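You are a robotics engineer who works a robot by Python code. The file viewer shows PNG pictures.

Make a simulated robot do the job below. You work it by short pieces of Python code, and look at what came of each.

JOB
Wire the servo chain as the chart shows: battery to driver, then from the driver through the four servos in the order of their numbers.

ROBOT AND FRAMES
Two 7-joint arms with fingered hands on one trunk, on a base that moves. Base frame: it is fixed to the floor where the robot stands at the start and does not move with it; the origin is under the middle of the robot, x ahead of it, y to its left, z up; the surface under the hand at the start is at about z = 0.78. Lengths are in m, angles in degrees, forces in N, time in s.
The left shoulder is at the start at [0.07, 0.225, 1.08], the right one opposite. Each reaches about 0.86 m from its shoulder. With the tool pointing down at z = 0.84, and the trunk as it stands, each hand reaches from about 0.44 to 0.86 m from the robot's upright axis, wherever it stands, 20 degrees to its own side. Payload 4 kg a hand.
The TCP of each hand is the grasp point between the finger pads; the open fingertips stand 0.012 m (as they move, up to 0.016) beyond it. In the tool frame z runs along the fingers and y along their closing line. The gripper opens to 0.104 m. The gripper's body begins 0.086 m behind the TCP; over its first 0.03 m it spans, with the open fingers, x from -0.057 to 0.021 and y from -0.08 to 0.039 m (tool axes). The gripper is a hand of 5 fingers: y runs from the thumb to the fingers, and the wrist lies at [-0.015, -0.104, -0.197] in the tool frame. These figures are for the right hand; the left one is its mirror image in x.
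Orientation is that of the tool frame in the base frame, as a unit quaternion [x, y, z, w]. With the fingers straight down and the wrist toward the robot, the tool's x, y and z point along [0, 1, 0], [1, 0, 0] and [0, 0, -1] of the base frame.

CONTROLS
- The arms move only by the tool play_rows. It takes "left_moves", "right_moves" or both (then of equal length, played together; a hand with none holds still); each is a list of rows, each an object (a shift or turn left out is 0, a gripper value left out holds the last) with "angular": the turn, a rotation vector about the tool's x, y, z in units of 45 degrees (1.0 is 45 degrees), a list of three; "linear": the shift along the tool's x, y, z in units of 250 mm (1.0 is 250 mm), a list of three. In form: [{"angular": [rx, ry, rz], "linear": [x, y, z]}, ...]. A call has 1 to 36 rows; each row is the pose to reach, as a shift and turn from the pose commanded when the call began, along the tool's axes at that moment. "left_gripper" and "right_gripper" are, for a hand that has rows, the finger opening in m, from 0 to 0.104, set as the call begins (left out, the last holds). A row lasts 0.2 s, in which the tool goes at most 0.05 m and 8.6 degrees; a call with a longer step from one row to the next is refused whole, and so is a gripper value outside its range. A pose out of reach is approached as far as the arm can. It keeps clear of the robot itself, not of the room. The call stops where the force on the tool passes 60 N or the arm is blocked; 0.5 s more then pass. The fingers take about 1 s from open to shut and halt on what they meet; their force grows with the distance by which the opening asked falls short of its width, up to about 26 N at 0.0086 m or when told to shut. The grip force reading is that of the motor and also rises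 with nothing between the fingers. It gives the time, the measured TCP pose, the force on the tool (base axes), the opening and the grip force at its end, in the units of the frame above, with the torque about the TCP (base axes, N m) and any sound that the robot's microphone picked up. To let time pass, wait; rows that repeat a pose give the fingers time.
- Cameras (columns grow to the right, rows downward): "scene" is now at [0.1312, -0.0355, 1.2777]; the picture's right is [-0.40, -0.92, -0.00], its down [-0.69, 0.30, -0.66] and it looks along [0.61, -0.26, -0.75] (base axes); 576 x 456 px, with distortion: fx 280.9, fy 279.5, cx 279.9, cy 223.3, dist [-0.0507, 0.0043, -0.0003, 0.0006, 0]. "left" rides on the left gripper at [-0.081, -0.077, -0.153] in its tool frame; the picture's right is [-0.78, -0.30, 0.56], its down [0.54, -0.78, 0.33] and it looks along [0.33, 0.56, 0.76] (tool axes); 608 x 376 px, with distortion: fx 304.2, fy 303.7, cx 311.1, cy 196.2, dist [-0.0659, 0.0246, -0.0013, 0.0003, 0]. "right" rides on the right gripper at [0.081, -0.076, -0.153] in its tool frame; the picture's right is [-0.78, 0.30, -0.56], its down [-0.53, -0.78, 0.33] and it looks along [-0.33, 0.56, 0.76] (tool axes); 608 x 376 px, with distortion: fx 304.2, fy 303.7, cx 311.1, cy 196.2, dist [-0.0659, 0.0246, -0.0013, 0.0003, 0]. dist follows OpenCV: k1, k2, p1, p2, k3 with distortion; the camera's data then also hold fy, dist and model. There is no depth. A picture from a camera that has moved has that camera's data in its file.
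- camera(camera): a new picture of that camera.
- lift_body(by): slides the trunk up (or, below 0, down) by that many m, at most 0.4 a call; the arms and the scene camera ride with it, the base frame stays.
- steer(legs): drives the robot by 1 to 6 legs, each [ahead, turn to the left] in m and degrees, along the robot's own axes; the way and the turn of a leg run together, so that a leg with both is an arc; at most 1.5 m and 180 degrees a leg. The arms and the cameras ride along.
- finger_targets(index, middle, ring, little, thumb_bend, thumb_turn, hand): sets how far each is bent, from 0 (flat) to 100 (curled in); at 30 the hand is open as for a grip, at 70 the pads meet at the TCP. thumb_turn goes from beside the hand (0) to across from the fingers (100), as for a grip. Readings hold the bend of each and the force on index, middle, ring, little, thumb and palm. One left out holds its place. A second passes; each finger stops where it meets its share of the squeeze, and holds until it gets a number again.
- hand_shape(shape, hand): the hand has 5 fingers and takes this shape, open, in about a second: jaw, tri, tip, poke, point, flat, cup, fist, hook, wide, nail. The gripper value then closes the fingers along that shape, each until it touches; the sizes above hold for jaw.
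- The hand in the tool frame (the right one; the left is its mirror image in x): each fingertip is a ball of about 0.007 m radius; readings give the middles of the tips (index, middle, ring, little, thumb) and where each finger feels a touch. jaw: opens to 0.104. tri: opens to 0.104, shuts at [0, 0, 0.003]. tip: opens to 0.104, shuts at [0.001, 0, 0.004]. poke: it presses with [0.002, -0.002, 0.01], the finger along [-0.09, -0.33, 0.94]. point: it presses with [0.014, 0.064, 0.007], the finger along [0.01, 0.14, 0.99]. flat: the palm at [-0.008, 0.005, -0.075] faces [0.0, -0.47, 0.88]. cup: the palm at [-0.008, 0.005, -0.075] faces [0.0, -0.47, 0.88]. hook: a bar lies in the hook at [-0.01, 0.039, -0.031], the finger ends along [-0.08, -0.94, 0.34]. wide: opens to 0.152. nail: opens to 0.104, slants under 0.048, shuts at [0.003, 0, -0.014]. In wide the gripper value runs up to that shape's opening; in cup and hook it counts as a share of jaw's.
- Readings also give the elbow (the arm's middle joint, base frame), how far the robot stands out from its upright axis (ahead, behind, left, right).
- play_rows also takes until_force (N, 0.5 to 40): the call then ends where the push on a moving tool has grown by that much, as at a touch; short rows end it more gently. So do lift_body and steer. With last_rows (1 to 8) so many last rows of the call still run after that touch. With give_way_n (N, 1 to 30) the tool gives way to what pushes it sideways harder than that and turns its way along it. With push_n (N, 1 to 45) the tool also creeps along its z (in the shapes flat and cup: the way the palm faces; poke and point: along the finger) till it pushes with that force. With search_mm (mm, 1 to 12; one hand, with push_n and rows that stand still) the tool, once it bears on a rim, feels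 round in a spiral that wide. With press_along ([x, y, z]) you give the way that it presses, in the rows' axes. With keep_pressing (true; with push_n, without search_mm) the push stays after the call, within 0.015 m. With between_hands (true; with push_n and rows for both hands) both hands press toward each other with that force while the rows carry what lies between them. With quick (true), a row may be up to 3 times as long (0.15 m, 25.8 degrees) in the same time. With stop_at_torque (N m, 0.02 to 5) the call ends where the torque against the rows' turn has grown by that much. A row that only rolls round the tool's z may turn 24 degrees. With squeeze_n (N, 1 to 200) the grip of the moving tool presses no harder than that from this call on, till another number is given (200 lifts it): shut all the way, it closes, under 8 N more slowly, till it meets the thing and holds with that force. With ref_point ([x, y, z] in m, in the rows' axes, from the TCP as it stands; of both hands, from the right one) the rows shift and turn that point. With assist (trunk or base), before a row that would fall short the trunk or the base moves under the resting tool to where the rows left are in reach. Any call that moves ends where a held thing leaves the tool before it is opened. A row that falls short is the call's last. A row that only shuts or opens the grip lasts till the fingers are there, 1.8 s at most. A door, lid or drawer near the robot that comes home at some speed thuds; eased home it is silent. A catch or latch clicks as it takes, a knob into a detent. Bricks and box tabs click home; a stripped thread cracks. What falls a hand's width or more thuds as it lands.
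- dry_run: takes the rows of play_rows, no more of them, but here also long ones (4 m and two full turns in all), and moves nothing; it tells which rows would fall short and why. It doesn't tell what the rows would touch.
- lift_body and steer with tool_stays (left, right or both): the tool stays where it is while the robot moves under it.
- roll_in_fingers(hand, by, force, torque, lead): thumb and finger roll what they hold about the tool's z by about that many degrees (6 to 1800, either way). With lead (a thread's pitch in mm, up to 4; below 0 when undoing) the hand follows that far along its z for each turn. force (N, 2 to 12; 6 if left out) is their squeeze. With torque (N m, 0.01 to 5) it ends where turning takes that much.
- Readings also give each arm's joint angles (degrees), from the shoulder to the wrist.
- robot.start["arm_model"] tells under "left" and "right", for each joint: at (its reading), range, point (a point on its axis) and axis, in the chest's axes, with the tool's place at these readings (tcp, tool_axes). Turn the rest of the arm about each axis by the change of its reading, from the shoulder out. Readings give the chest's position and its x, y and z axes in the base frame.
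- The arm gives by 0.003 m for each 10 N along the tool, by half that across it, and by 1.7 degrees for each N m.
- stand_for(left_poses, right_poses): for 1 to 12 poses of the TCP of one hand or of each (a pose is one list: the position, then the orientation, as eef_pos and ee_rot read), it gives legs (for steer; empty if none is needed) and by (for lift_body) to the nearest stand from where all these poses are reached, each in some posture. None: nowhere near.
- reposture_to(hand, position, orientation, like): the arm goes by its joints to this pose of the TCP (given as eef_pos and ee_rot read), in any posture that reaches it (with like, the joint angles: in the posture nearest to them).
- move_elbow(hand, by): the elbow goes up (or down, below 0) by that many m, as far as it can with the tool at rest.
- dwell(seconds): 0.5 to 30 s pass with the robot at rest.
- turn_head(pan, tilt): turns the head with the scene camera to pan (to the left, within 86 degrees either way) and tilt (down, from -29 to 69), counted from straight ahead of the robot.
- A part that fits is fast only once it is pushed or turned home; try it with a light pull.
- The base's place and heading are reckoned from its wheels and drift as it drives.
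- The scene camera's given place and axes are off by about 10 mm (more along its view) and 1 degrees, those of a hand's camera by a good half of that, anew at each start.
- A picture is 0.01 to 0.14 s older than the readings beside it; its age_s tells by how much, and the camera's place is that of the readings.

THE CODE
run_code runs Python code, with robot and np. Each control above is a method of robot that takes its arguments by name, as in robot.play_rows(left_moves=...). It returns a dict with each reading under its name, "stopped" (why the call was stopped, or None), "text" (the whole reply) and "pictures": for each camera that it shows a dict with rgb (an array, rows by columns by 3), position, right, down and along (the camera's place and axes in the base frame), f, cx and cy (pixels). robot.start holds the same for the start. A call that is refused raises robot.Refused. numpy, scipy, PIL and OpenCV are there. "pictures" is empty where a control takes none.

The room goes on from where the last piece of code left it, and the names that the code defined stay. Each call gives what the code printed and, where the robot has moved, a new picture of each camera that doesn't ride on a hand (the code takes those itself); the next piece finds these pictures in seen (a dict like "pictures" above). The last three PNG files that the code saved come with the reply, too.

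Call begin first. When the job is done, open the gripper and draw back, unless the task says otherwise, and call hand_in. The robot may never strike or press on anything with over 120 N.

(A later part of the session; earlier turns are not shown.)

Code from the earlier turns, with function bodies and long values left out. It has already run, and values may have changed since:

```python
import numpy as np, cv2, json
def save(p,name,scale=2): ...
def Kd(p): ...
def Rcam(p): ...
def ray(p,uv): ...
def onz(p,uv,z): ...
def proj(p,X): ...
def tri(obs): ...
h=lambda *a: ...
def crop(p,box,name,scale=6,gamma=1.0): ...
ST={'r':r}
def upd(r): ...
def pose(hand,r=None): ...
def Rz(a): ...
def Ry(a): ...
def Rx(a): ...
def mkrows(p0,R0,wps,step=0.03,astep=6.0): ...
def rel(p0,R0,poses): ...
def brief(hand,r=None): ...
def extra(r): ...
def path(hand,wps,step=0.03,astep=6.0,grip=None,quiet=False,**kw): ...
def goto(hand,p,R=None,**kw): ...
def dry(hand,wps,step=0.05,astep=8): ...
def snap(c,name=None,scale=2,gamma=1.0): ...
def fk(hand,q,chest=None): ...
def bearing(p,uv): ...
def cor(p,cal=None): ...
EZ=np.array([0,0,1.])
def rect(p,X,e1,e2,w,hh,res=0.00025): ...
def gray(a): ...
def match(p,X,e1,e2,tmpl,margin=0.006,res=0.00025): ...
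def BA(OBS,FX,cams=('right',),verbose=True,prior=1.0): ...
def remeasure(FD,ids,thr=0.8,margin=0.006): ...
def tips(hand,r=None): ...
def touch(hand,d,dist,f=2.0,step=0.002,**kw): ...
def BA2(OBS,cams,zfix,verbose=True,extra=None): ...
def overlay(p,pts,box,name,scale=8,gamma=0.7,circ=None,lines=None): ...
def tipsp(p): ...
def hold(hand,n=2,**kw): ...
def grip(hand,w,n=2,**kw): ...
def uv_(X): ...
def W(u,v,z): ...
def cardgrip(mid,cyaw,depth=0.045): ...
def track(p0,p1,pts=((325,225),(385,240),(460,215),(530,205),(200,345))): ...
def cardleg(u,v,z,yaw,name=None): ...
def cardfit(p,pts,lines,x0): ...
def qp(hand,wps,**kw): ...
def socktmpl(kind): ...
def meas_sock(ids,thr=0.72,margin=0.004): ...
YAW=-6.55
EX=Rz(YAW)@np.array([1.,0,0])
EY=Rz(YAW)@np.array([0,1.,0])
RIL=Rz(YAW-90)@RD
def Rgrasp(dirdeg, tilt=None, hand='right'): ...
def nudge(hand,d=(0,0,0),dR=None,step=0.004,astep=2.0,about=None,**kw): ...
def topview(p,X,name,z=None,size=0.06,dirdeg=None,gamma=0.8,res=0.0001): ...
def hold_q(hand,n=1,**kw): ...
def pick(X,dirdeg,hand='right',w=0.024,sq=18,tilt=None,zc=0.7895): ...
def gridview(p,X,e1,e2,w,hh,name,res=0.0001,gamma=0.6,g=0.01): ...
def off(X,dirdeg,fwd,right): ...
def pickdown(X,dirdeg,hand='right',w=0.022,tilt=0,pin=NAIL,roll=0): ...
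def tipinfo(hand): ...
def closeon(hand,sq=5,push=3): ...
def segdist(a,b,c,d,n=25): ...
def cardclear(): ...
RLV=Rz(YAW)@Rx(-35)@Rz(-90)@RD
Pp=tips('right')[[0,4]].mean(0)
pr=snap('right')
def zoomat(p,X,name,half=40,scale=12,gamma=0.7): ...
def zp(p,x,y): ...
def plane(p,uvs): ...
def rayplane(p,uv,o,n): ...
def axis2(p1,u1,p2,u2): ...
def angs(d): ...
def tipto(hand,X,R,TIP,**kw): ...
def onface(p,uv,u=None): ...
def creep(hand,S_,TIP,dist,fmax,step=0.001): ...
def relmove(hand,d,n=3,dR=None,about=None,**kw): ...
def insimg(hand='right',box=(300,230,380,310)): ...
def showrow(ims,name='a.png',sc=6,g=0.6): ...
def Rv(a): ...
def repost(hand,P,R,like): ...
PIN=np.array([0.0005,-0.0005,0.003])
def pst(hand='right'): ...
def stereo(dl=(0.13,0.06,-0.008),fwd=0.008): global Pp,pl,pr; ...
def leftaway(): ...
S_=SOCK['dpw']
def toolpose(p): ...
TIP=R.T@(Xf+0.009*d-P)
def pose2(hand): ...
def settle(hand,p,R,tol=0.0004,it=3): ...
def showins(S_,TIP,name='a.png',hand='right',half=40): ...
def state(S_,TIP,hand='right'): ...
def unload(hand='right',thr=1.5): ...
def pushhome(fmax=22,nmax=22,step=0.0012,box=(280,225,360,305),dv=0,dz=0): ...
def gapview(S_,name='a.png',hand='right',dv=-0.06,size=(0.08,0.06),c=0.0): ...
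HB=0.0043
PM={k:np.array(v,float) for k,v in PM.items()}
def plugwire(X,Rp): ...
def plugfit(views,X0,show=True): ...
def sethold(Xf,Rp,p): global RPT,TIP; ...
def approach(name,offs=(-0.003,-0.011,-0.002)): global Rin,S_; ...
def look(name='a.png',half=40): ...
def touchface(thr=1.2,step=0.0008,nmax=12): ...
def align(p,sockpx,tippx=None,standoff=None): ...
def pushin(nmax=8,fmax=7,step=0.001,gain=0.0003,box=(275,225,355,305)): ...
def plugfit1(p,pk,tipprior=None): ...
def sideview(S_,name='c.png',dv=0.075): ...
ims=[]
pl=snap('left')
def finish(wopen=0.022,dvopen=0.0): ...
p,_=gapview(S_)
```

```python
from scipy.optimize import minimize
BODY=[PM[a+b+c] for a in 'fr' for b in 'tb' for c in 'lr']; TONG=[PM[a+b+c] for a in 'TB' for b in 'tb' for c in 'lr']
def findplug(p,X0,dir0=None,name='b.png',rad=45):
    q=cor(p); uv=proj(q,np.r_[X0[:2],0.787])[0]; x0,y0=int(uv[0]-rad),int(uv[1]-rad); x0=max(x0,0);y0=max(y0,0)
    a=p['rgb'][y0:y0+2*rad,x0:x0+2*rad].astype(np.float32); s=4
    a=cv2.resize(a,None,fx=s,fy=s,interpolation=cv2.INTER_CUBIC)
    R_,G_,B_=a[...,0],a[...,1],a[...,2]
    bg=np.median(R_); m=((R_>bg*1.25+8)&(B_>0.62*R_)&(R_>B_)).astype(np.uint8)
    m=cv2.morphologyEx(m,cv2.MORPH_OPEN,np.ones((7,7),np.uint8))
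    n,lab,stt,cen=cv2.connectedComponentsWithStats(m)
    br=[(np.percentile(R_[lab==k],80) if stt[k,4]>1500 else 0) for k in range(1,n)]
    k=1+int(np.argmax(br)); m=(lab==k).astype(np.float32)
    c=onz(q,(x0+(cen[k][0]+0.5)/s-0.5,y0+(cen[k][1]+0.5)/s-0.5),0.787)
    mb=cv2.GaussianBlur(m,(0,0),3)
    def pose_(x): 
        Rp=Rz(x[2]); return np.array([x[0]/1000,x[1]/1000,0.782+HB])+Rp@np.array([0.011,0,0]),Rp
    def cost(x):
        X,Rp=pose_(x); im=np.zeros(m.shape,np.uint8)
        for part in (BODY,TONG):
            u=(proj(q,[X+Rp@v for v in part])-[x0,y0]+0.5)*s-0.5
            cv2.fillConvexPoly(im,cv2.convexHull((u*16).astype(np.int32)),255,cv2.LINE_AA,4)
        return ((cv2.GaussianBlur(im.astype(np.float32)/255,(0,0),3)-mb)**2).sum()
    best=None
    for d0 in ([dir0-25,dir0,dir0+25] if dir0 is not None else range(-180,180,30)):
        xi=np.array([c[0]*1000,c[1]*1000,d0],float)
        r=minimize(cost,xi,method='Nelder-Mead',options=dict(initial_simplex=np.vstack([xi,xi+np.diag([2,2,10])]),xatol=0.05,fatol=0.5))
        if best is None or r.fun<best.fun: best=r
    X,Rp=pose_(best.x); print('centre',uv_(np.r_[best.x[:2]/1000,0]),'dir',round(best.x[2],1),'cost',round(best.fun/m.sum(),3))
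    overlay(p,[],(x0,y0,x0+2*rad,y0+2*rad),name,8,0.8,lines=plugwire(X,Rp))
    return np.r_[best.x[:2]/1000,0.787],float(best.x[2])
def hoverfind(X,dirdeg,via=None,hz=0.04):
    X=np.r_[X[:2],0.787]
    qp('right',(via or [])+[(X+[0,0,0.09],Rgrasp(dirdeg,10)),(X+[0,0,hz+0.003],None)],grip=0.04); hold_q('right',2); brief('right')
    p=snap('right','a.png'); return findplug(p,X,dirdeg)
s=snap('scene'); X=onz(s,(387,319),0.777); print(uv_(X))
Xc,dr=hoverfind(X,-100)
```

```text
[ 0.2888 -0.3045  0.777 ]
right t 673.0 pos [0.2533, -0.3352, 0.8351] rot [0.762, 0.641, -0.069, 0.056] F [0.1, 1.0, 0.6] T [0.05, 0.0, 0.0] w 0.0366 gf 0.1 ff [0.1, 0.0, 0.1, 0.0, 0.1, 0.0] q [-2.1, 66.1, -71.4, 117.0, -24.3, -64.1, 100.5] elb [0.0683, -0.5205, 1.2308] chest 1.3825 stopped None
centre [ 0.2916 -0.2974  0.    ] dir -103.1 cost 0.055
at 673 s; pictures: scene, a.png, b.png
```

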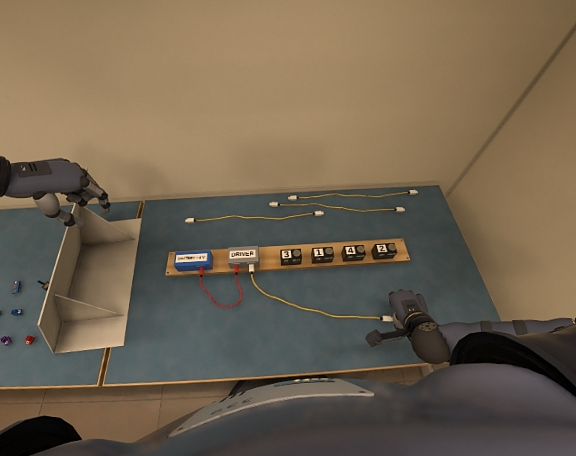

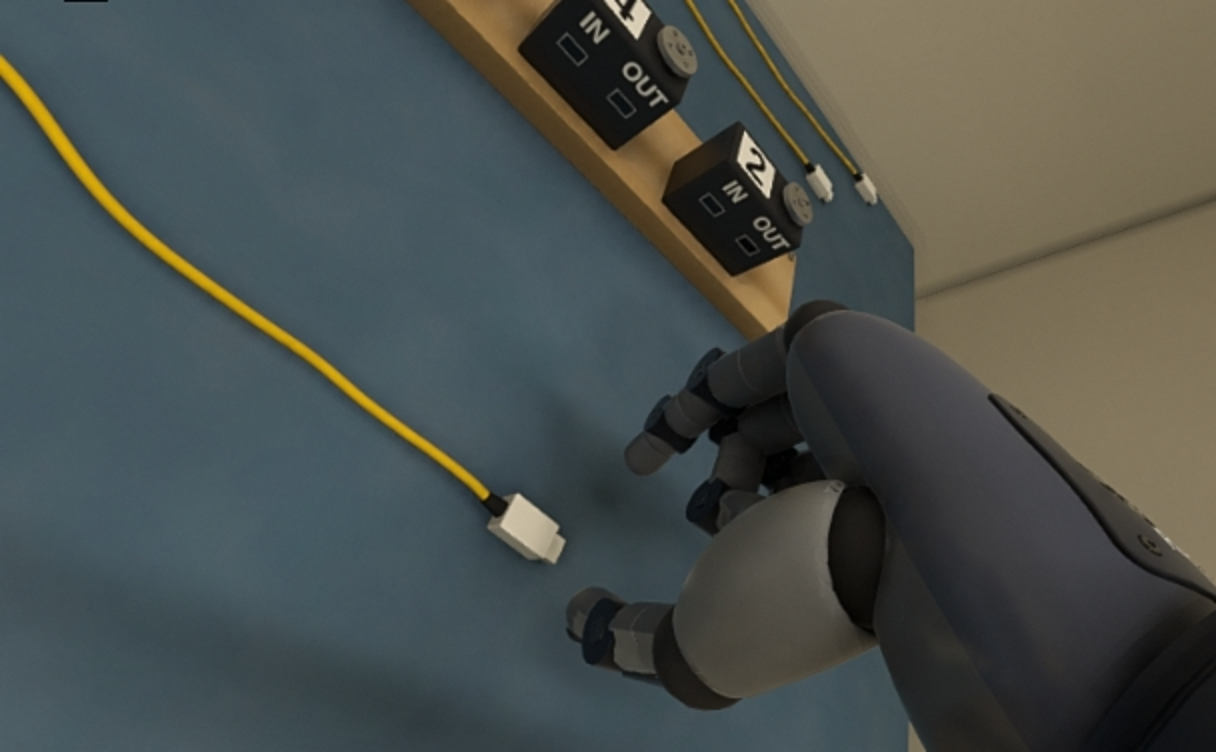

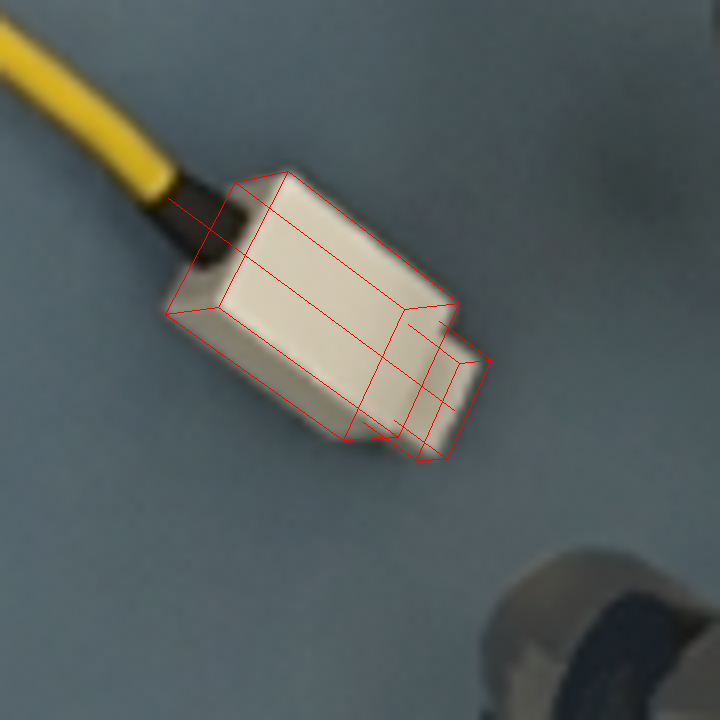

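```python
def pickwhite(Xc,dr,back=0.004,tilt=10):
    pickdown(off(Xc,dr,-back,0),dr,tilt=tilt,w=0.022,pin=PIN,roll=2); closeon('right',sq=6,push=3)
    ims=[insimg(box=(275,225,355,305))]
    nudge('right',[0,0,0.012],step=0.004); hold_q('right',2); tipinfo('right')
    ok=ST['r']['right_finger forces'][0]>1
    for sq in (10,15,20):
        if ok: hold_q('right',4,right_gripper=0.0,squeeze_n=sq); ok=ST['r']['right_finger forces'][0]>1
    tipinfo('right'); ims.append(insimg(box=(275,225,355,305))); showrow(ims,'c.png'); return ok
ok=pickwhite(Xc,dr)
if ok:
    qp('right',[(W(0.31,-0.24,0.84),Rgrasp(-70,10)),(W(0.36,-0.13,0.885),Rgrasp(YAW,8))],step=0.012,astep=4); tipinfo('right')
    stereo(dl=(0.125,0.06,-0.015),fwd=0.005)
```

```text
touch at [[0.27279647445186905, -0.32761425470376243, 0.7902710842289787], [0.23743509377542274, -0.31938847870539344, 0.789955860689079]] [0.1, 0.1, 0.1, 0.1, 0.4, 0.0] True
w 0.0194 gf 0.0 ff [0.0, 0.0, 0.1, 0.1, 5.2, 0.0] tips [0.0004, 0.0174, 0.0033] [0.0003, -0.0189, 0.0026] z [0.7906 0.7904] F [1.1, 1.4, 6.0]
w 0.0078 gf 6.1 ff [6.6, 0.1, 0.1, 0.0, 10.3, 0.1] tips [0.0012, 0.0118, 0.0038] [-0.0009, -0.0132, 0.0025] z [0.7895 0.7904] F [-0.3, -0.1, 3.7]
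w 0.0076 gf 6.3 ff [6.3, 0.1, 0.0, 0.1, 6.4, 0.0] tips [0.0012, 0.0118, 0.0038] [-0.0003, -0.014, 0.003] z [0.7996 0.7999] F [-0.1, -0.1, 0.6]
w 0.0058 gf 19.8 ff [19.2, 0.1, 0.1, 0.1, 19.1, 0.0] tips [0.0006, 0.0096, 0.0035] [0.0048, -0.012, 0.0037] z [0.7999 0.7984] F [0.5, -0.5, -0.1]
w 0.0058 gf 20.2 ff [19.9, 0.0, 0.1, 0.0, 19.9, 0.1] tips [0.0006, 0.0096, 0.0035] [0.0005, -0.0121, 0.0037] z [0.8819 0.8818] F [-0.4, 0.7, 0.6]
card clear 0.183 0.207
at 698 s; pictures: scene, a.png, b.png, c.png
```

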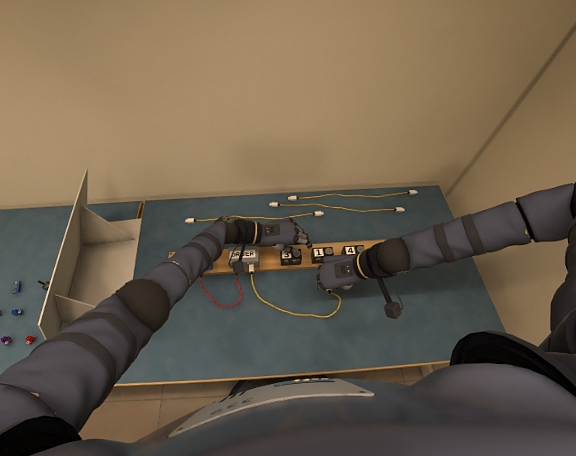

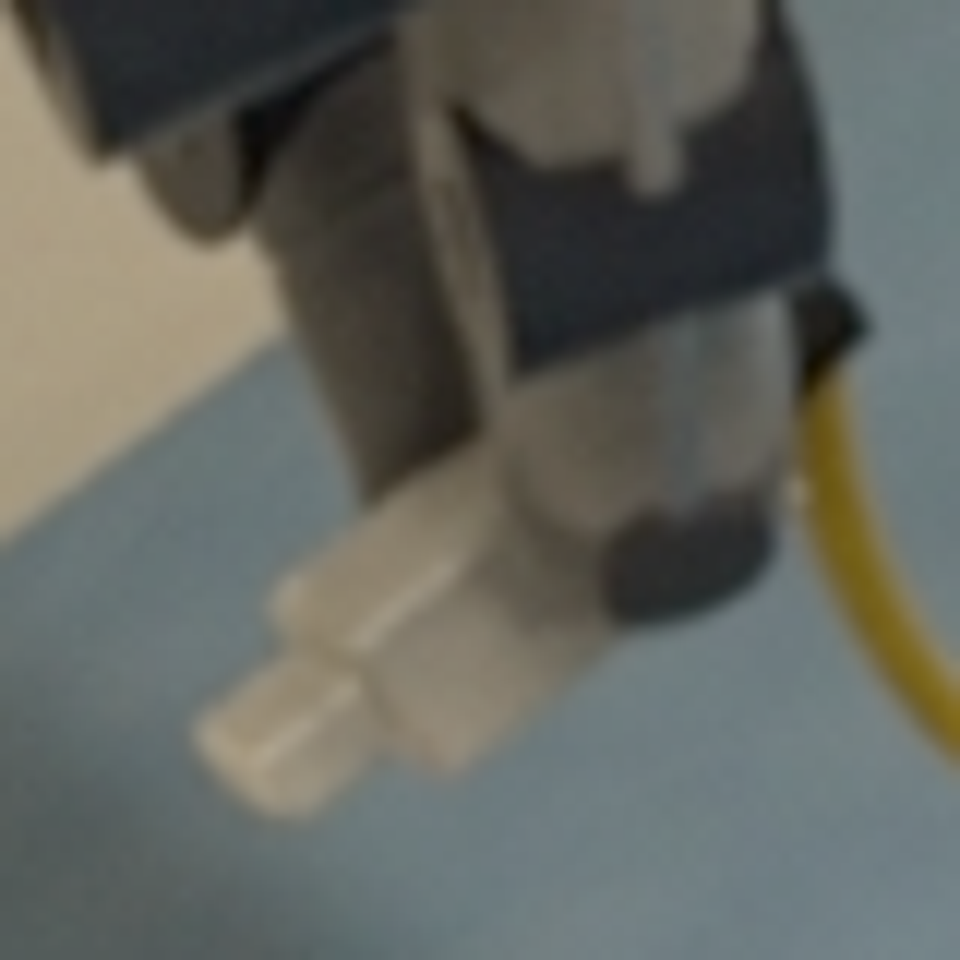

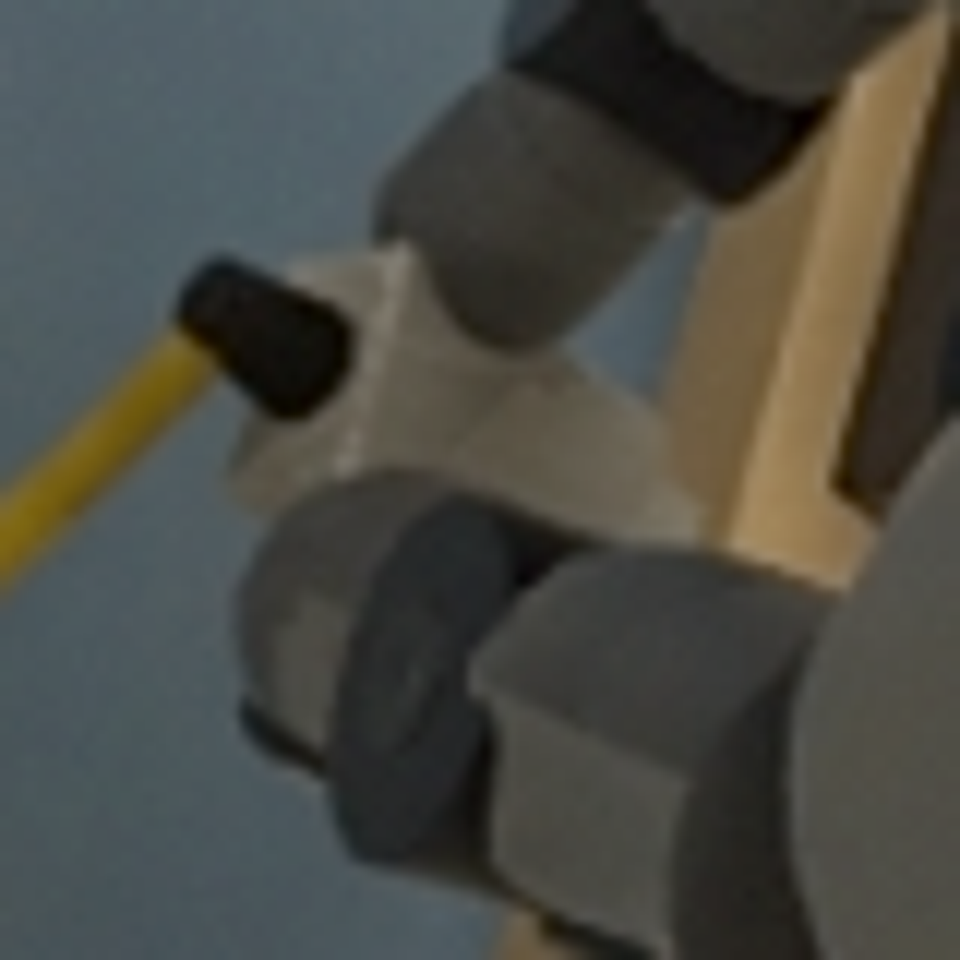

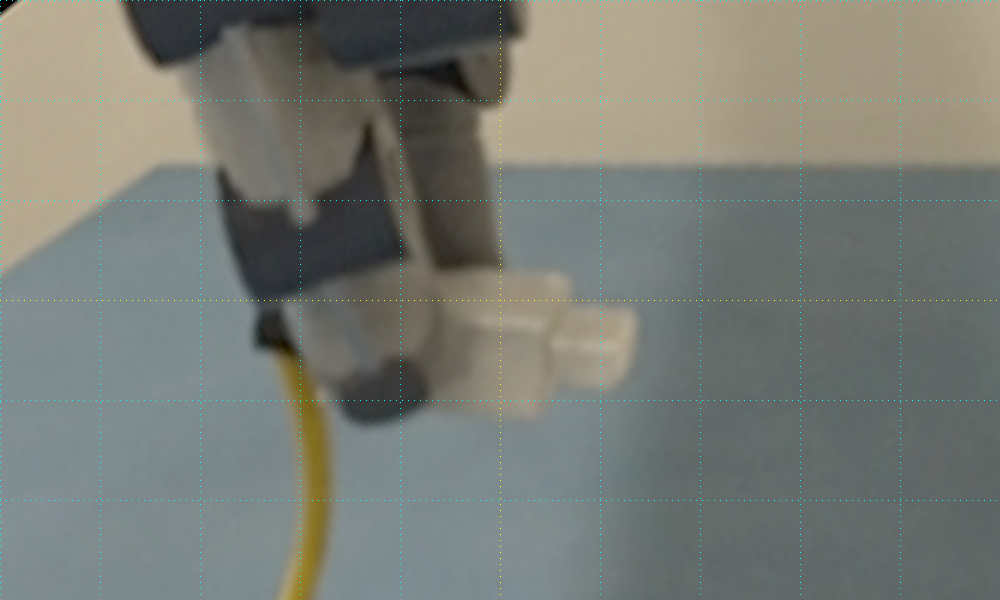

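```python
Xf,Rp=plugfit([(pr,dict(rtl=(410,240), rtr=(342,475), rbr=(226,490), rbl=(290,262), ftl=(665,415), Ttl=(708,510), relief=(205,300))),(pl,dict(ftr=(268,598), ftl=(355,655), fbl=(452,782), Ttr=(188,735), Tbl=(300,828), relief=(850,305)))],Pp+0.015*EX)
sethold(Xf,Rp,pr)
print({k:np.round(v*1000,1) for k,v in PM.items()})
```

```text
front [ 0.3765 -0.1302  0.8776] yaw,pitch(up),roll [ 1.5 -3.  -3.9] off [0.2 0.6 0.6] rms px 0.48
TIP [-0.0221  0.0012  0.0122]
{'relief': array([-29.,   0.,   0.]), 'tip': array([7., 0., 0.]), 'ftl': array([0. , 7. , 4.3]), 'ftr': array([ 0. , -7. ,  4.3]), 'fbl': array([ 0. ,  7. , -4.3]), 'fbr': array([ 0. , -7. , -4.3]), 'rtl': array([-22. ,   7. ,   4.3]), 'rtr': array([-22. ,  -7. ,   4.3]), 'rbl': array([-22. ,   7. ,  -4.3]), 'rbr': array([-22. ,  -7. ,  -4.3]), 'Ttl': array([7. , 5.2, 2.4]), 'Ttr': array([ 7. , -5.2,  2.4]), 'Tbl': array([ 7. ,  5.2, -2.4]), 'Tbr': array([ 7. , -5.2, -2.4]), 'Btl': array([0. , 5.2, 2.4]), 'Btr': array([ 0. , -5.2,  2.4]), 'Bbl': array([ 0. ,  5.2, -2.4]), 'Bbr': array([ 0. , -5.2, -2.4])}
at 698 s; pictures: a.png
```

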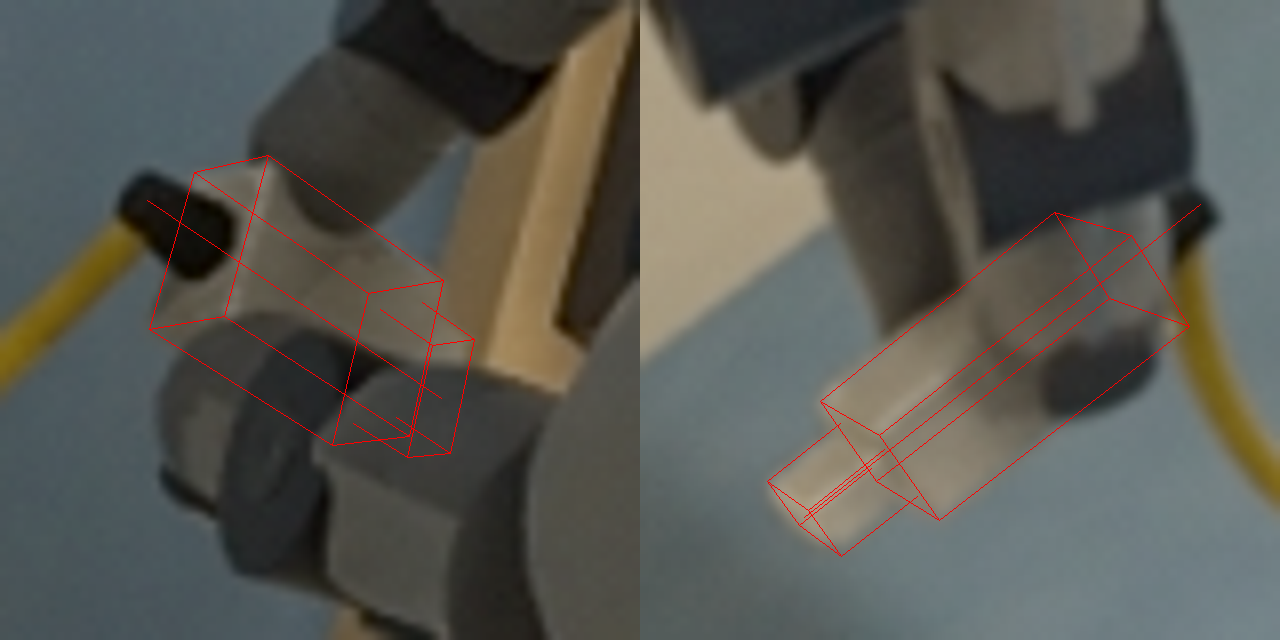

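```python
leftaway()
p=approach('in1')
```

```text
right t 710.0 pos [0.4225, -0.1842, 0.8244] rot [0.074, 0.992, 0.027, 0.097] F [-0.4, 0.4, -0.7] T [0.0, 0.0, 0.03] w 0.006 gf 20.3 ff [19.8, 0.0, 0.0, 0.0, 19.8, 0.0] q [66.7, 44.9, -129.9, 88.7, 35.5, 6.9, 7.8] elb [0.2906, -0.4483, 1.2683] chest 1.3762 stopped None
tip-socket (mm) [ -3.3 -11.2  -2.1]
at 710 s; pictures: scene, a.png
```

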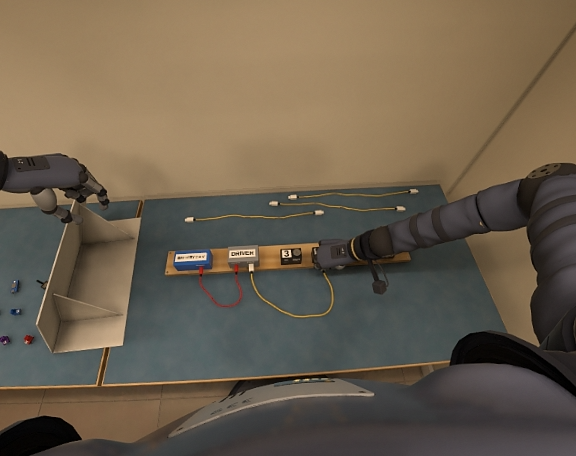

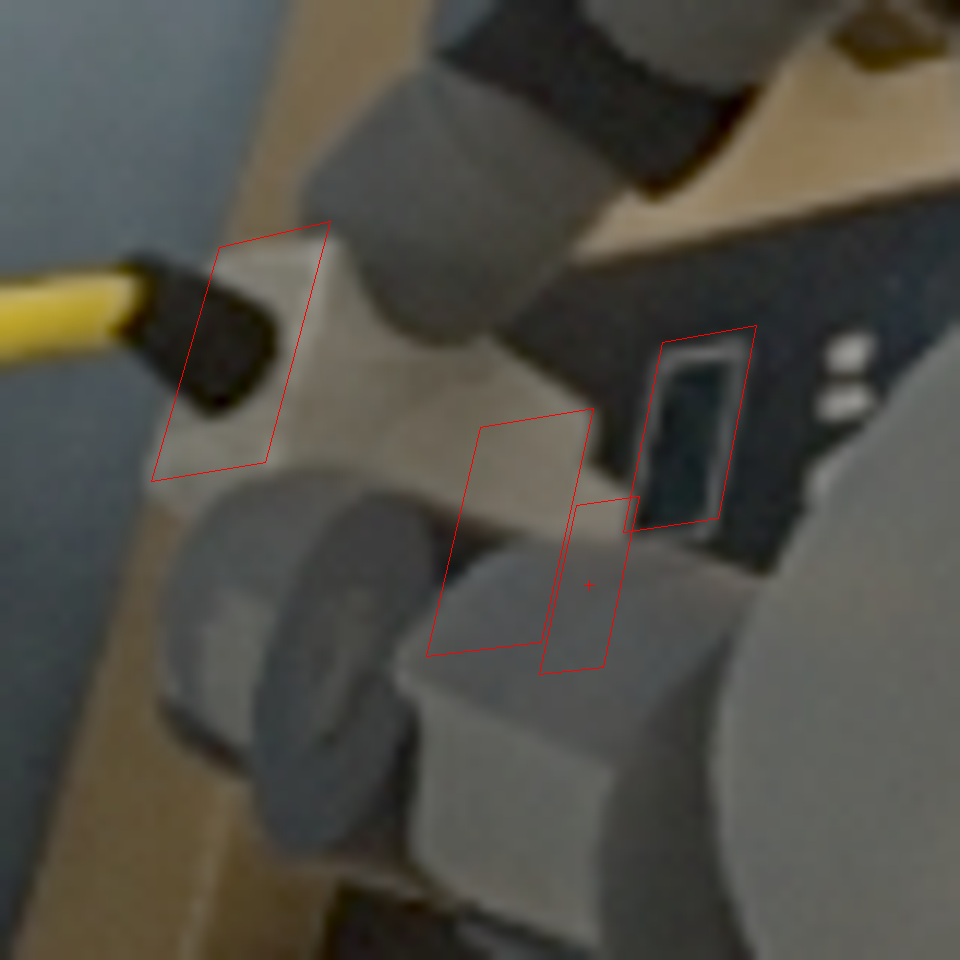

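```python
dl=align(p,(686,441))
relmove('right',W(0,dl[1],dl[2])); hold_q('right',3); state(S_,TIP); p=look()
```

```text
offset mm [ 3.3 10.4  1.9]
tip-sock [-2.2 -1.4  0.4] F [ 0.3 -0.  -0.1] ff [19.8, 0.0, 0.0, 0.0, 19.8, 0.0] w 0.006
tip-socket (mm) [-2.2 -1.4  0.4]
at 711 s; pictures: scene, a.png
```

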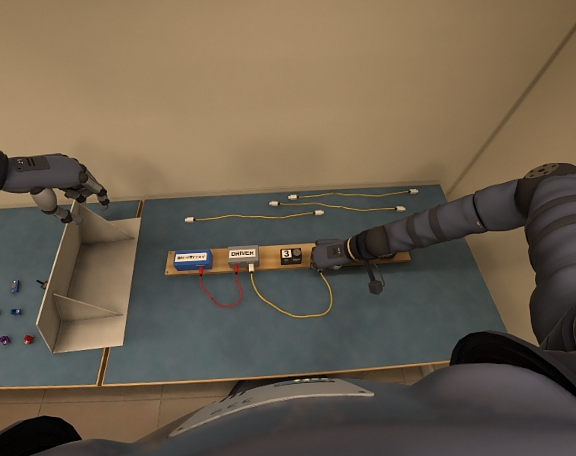

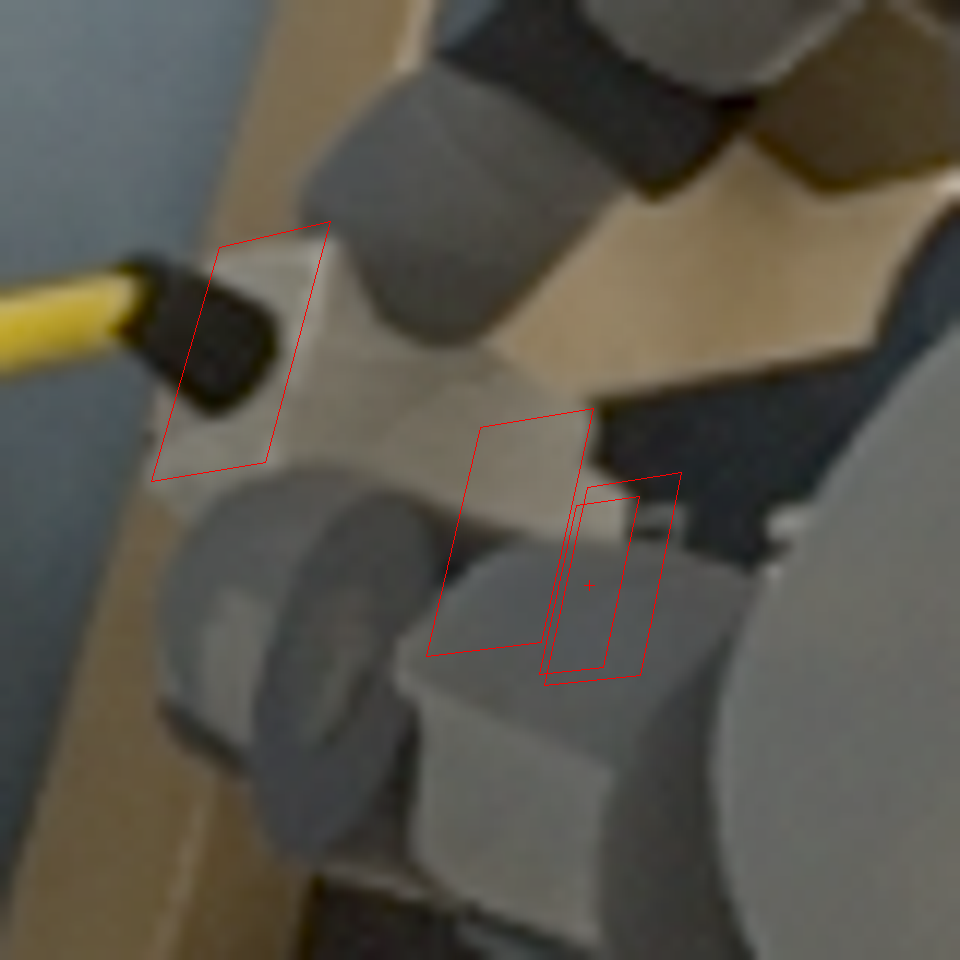

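```python
def steps(n,fmax=6,dv=0,dz=0,step=0.001):
    for k in range(n):
        r=relmove('right',W(step,dv,dz),n=4); F=state(S_,TIP)
        if 'heard' in r['text']: return True
        if F[0]<-fmax or r['stopped'] or r['right_finger forces'][0]<3: break
    return False
steps(7,fmax=3); p=look()
```

```text
tip-sock [-2.6 -2.   0.3] F [ 0.4 -0.3  0. ] ff [19.7, 0.0, 0.1, 0.0, 19.8, 0.0] w 0.006
tip-sock [-1.2 -1.2  0.6] F [ 0.2 -0.3 -0. ] ff [19.8, 0.0, 0.0, 0.0, 19.8, 0.0] w 0.006
tip-sock [ 0.  -0.5  1.6] F [-0.6 -0.2  0.1] ff [19.8, 0.0, 0.0, 0.0, 19.7, 0.0] w 0.006
tip-sock [ 1.1 -2.  -0.9] F [-1.1  0.2 -0.2] ff [20.1, 0.1, 0.1, 0.0, 20.0, 0.1] w 0.0061
tip-sock [ 1.6 -2.  -0.7] F [-1.9 -0.2 -0.1] ff [20.0, 0.0, 0.0, 0.0, 20.1, 0.0] w 0.0061
tip-sock [ 1.4 -1.  -0. ] F [-2.9 -0.9  0.2] ff [19.9, 0.1, 0.0, 0.1, 20.4, 0.1] w 0.0061
tip-sock [ 1.8 -1.   0.1] F [-3.7 -0.3  0.6] ff [20.3, 0.0, 0.0, 0.1, 20.4, 0.1] w 0.0061
tip-socket (mm) [ 1.8 -1.   0.1]
at 718 s; pictures: scene, a.png
```

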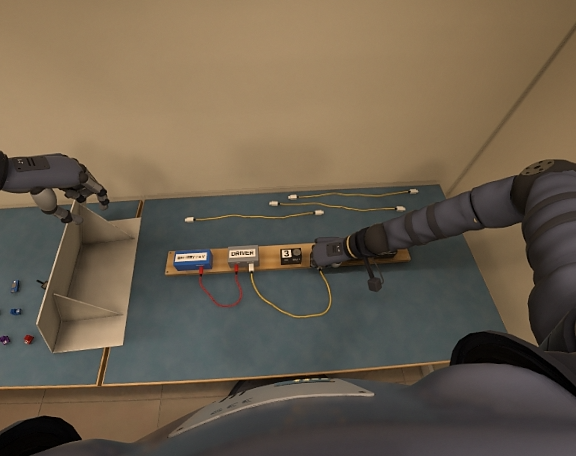

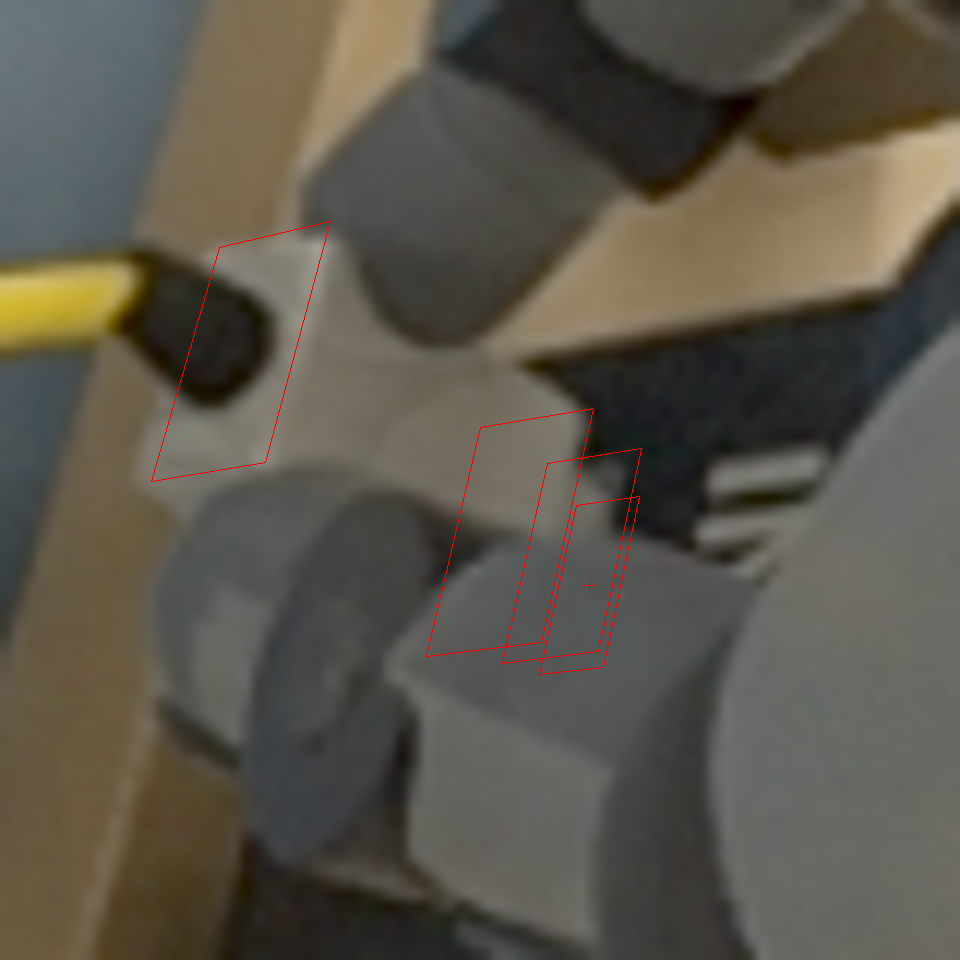

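```python
hold_q('right',4,right_gripper=0.0,squeeze_n=24)
h=steps(5,fmax=7,dz=-0.0001); print(h); p=look()
```

```text
tip-sock [ 1.8 -0.2  0.8] F [-4.1 -0.1  0.9] ff [23.5, 0.1, 0.0, 0.0, 23.5, 0.0] w 0.0061
tip-sock [ 2.3 -0.  -0. ] F [-5.1 -0.2  0.5] ff [24.0, 0.1, 0.0, 0.0, 23.7, 0.0] w 0.0061
tip-sock [ 2.6  0.  -0.1] F [-6.7  0.2  0.9] ff [24.0, 0.1, 0.1, 0.0, 23.8, 0.0] w 0.0061
tip-sock [ 2.3  0.1 -0.9] F [-8.  -0.5  1.4] ff [24.1, 0.1, 0.0, 0.1, 24.1, 0.1] w 0.0061
False
tip-socket (mm) [ 2.3  0.1 -0.9]
at 722 s; pictures: scene, a.png
```

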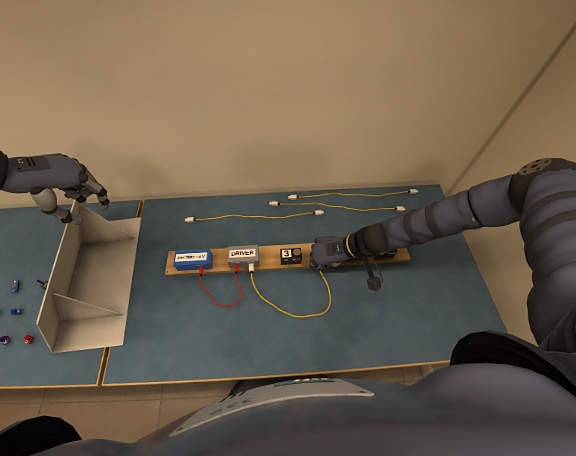

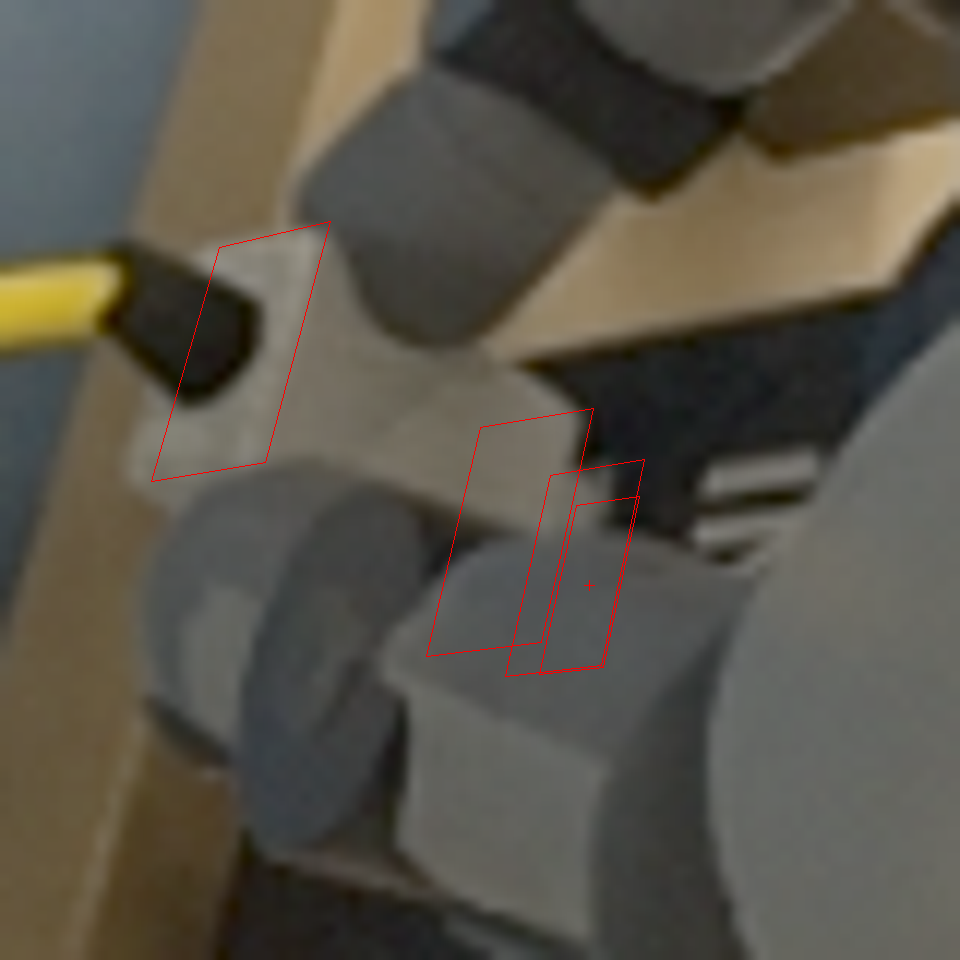

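```python
h=steps(6,fmax=13,dz=-0.0001); print(h); p=look()
```

```text
tip-sock [ 5.3 -0.5 -0.9] F [-8.9 -0.4  1.9] ff [23.9, 0.1, 0.1, 0.1, 24.4, 0.1] w 0.0062
tip-sock [5.7 0.7 0.7] F [-9.7 -0.2  1.8] ff [24.3, 0.1, 0.1, 0.0, 24.2, 0.0] w 0.0062
tip-sock [5.9 0.9 0.3] F [-10.4  -0.9   2.1] ff [24.7, 0.0, 0.0, 0.0, 24.8, 0.2] w 0.0062
tip-sock [5.  0.6 0.1] F [-11.6  -1.    2.2] ff [24.8, 0.0, 0.0, 0.0, 25.5, 0.0] w 0.0062
['heard: snap']
tip-sock [ 8.6 -0.1  0.5] F [-11.1  -0.3   1.9] ff [24.8, 0.0, 0.1, 0.0, 25.0, 0.0] w 0.0062
True
tip-socket (mm) [ 8.6 -0.1  0.5]
at 727 s; pictures: scene, a.png
```

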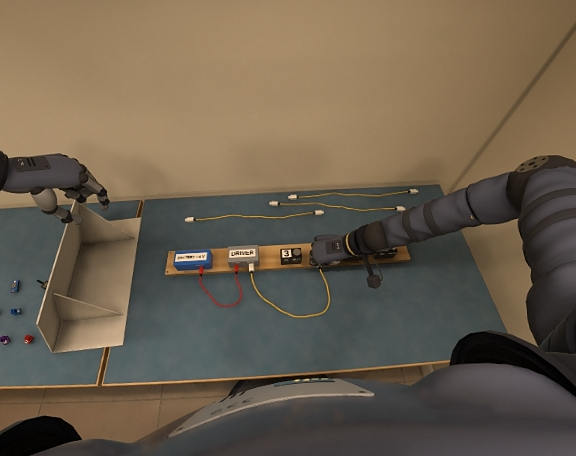

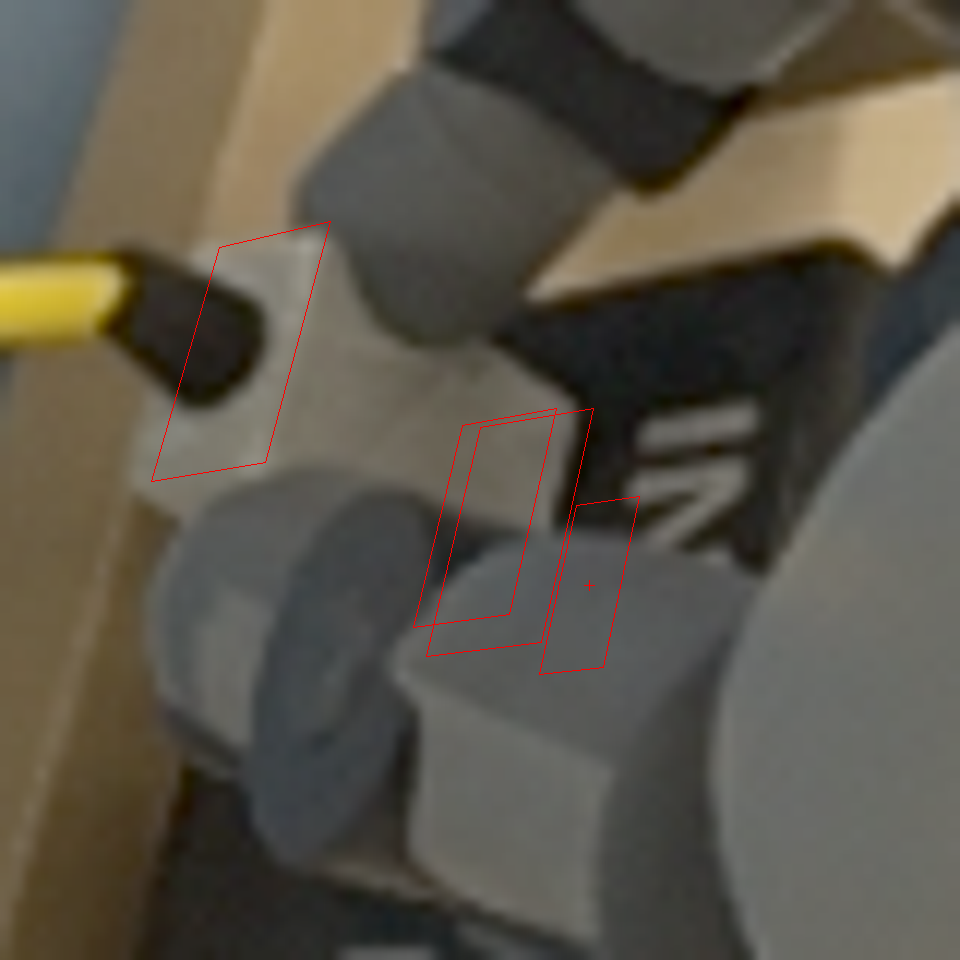

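```python
finish(wopen=0.020,dvopen=0.0)
p,_=gapview(S_,c=-0.012,size=(0.10,0.07))
```

```text
pressed [-12.9   0.5   1.5]
unloaded 8 [-0.1  0.   0. ] [23.8, 0.0, 0.0, 0.0, 23.8, 0.0]
pull [ 3.3 -1.8 -1.4] [22.6, 0.0, 0.0, 0.0, 24.4, 0.0]
w 0.0209 gf 0.0 ff [0.1, 0.1, 0.1, 0.0, 0.0, 0.0] tips [0.0005, 0.0165, 0.0035] [-0.0001, -0.0192, 0.0033] z [0.8235 0.8214] F [0.5, 0.2, -0.3]
at 744 s; pictures: scene, a.png
```

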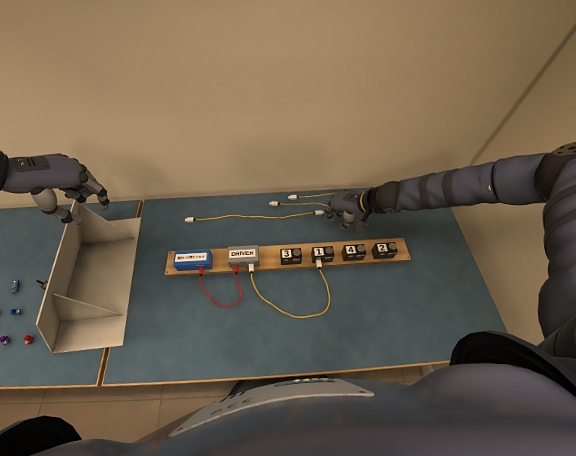

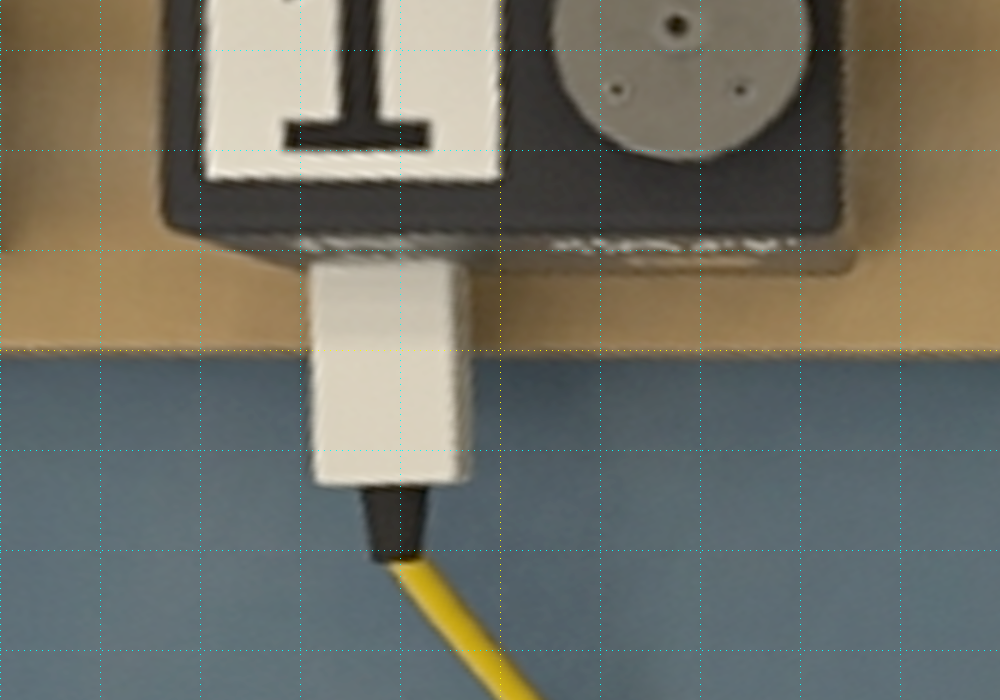

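```python
print(PIN)
sp=snap('scene'); X=onz(sp,(319,213),0.777); print(X)
Xc,dr=hoverfind(X,-96)
```

```text
[ 0.0005 -0.0005  0.003 ]
[ 0.6261 -0.2347  0.777 ]
right t 747.1 pos [0.6275, -0.2349, 0.832] rot [0.741, 0.666, -0.067, 0.057] F [0.5, -0.3, -0.1] T [0.03, 0.02, -0.03] w 0.0396 gf 0.1 ff [0.1, 0.0, 0.0, 0.0, 0.1, 0.0] q [53.5, 27.0, -91.9, 60.0, 22.5, -47.1, 71.4] elb [0.3118, -0.3569, 1.1963] chest 1.3779 stopped None
centre [ 0.6602 -0.1548  0.    ] dir -96.1 cost 0.047
at 747 s; pictures: scene, a.png, b.png
```

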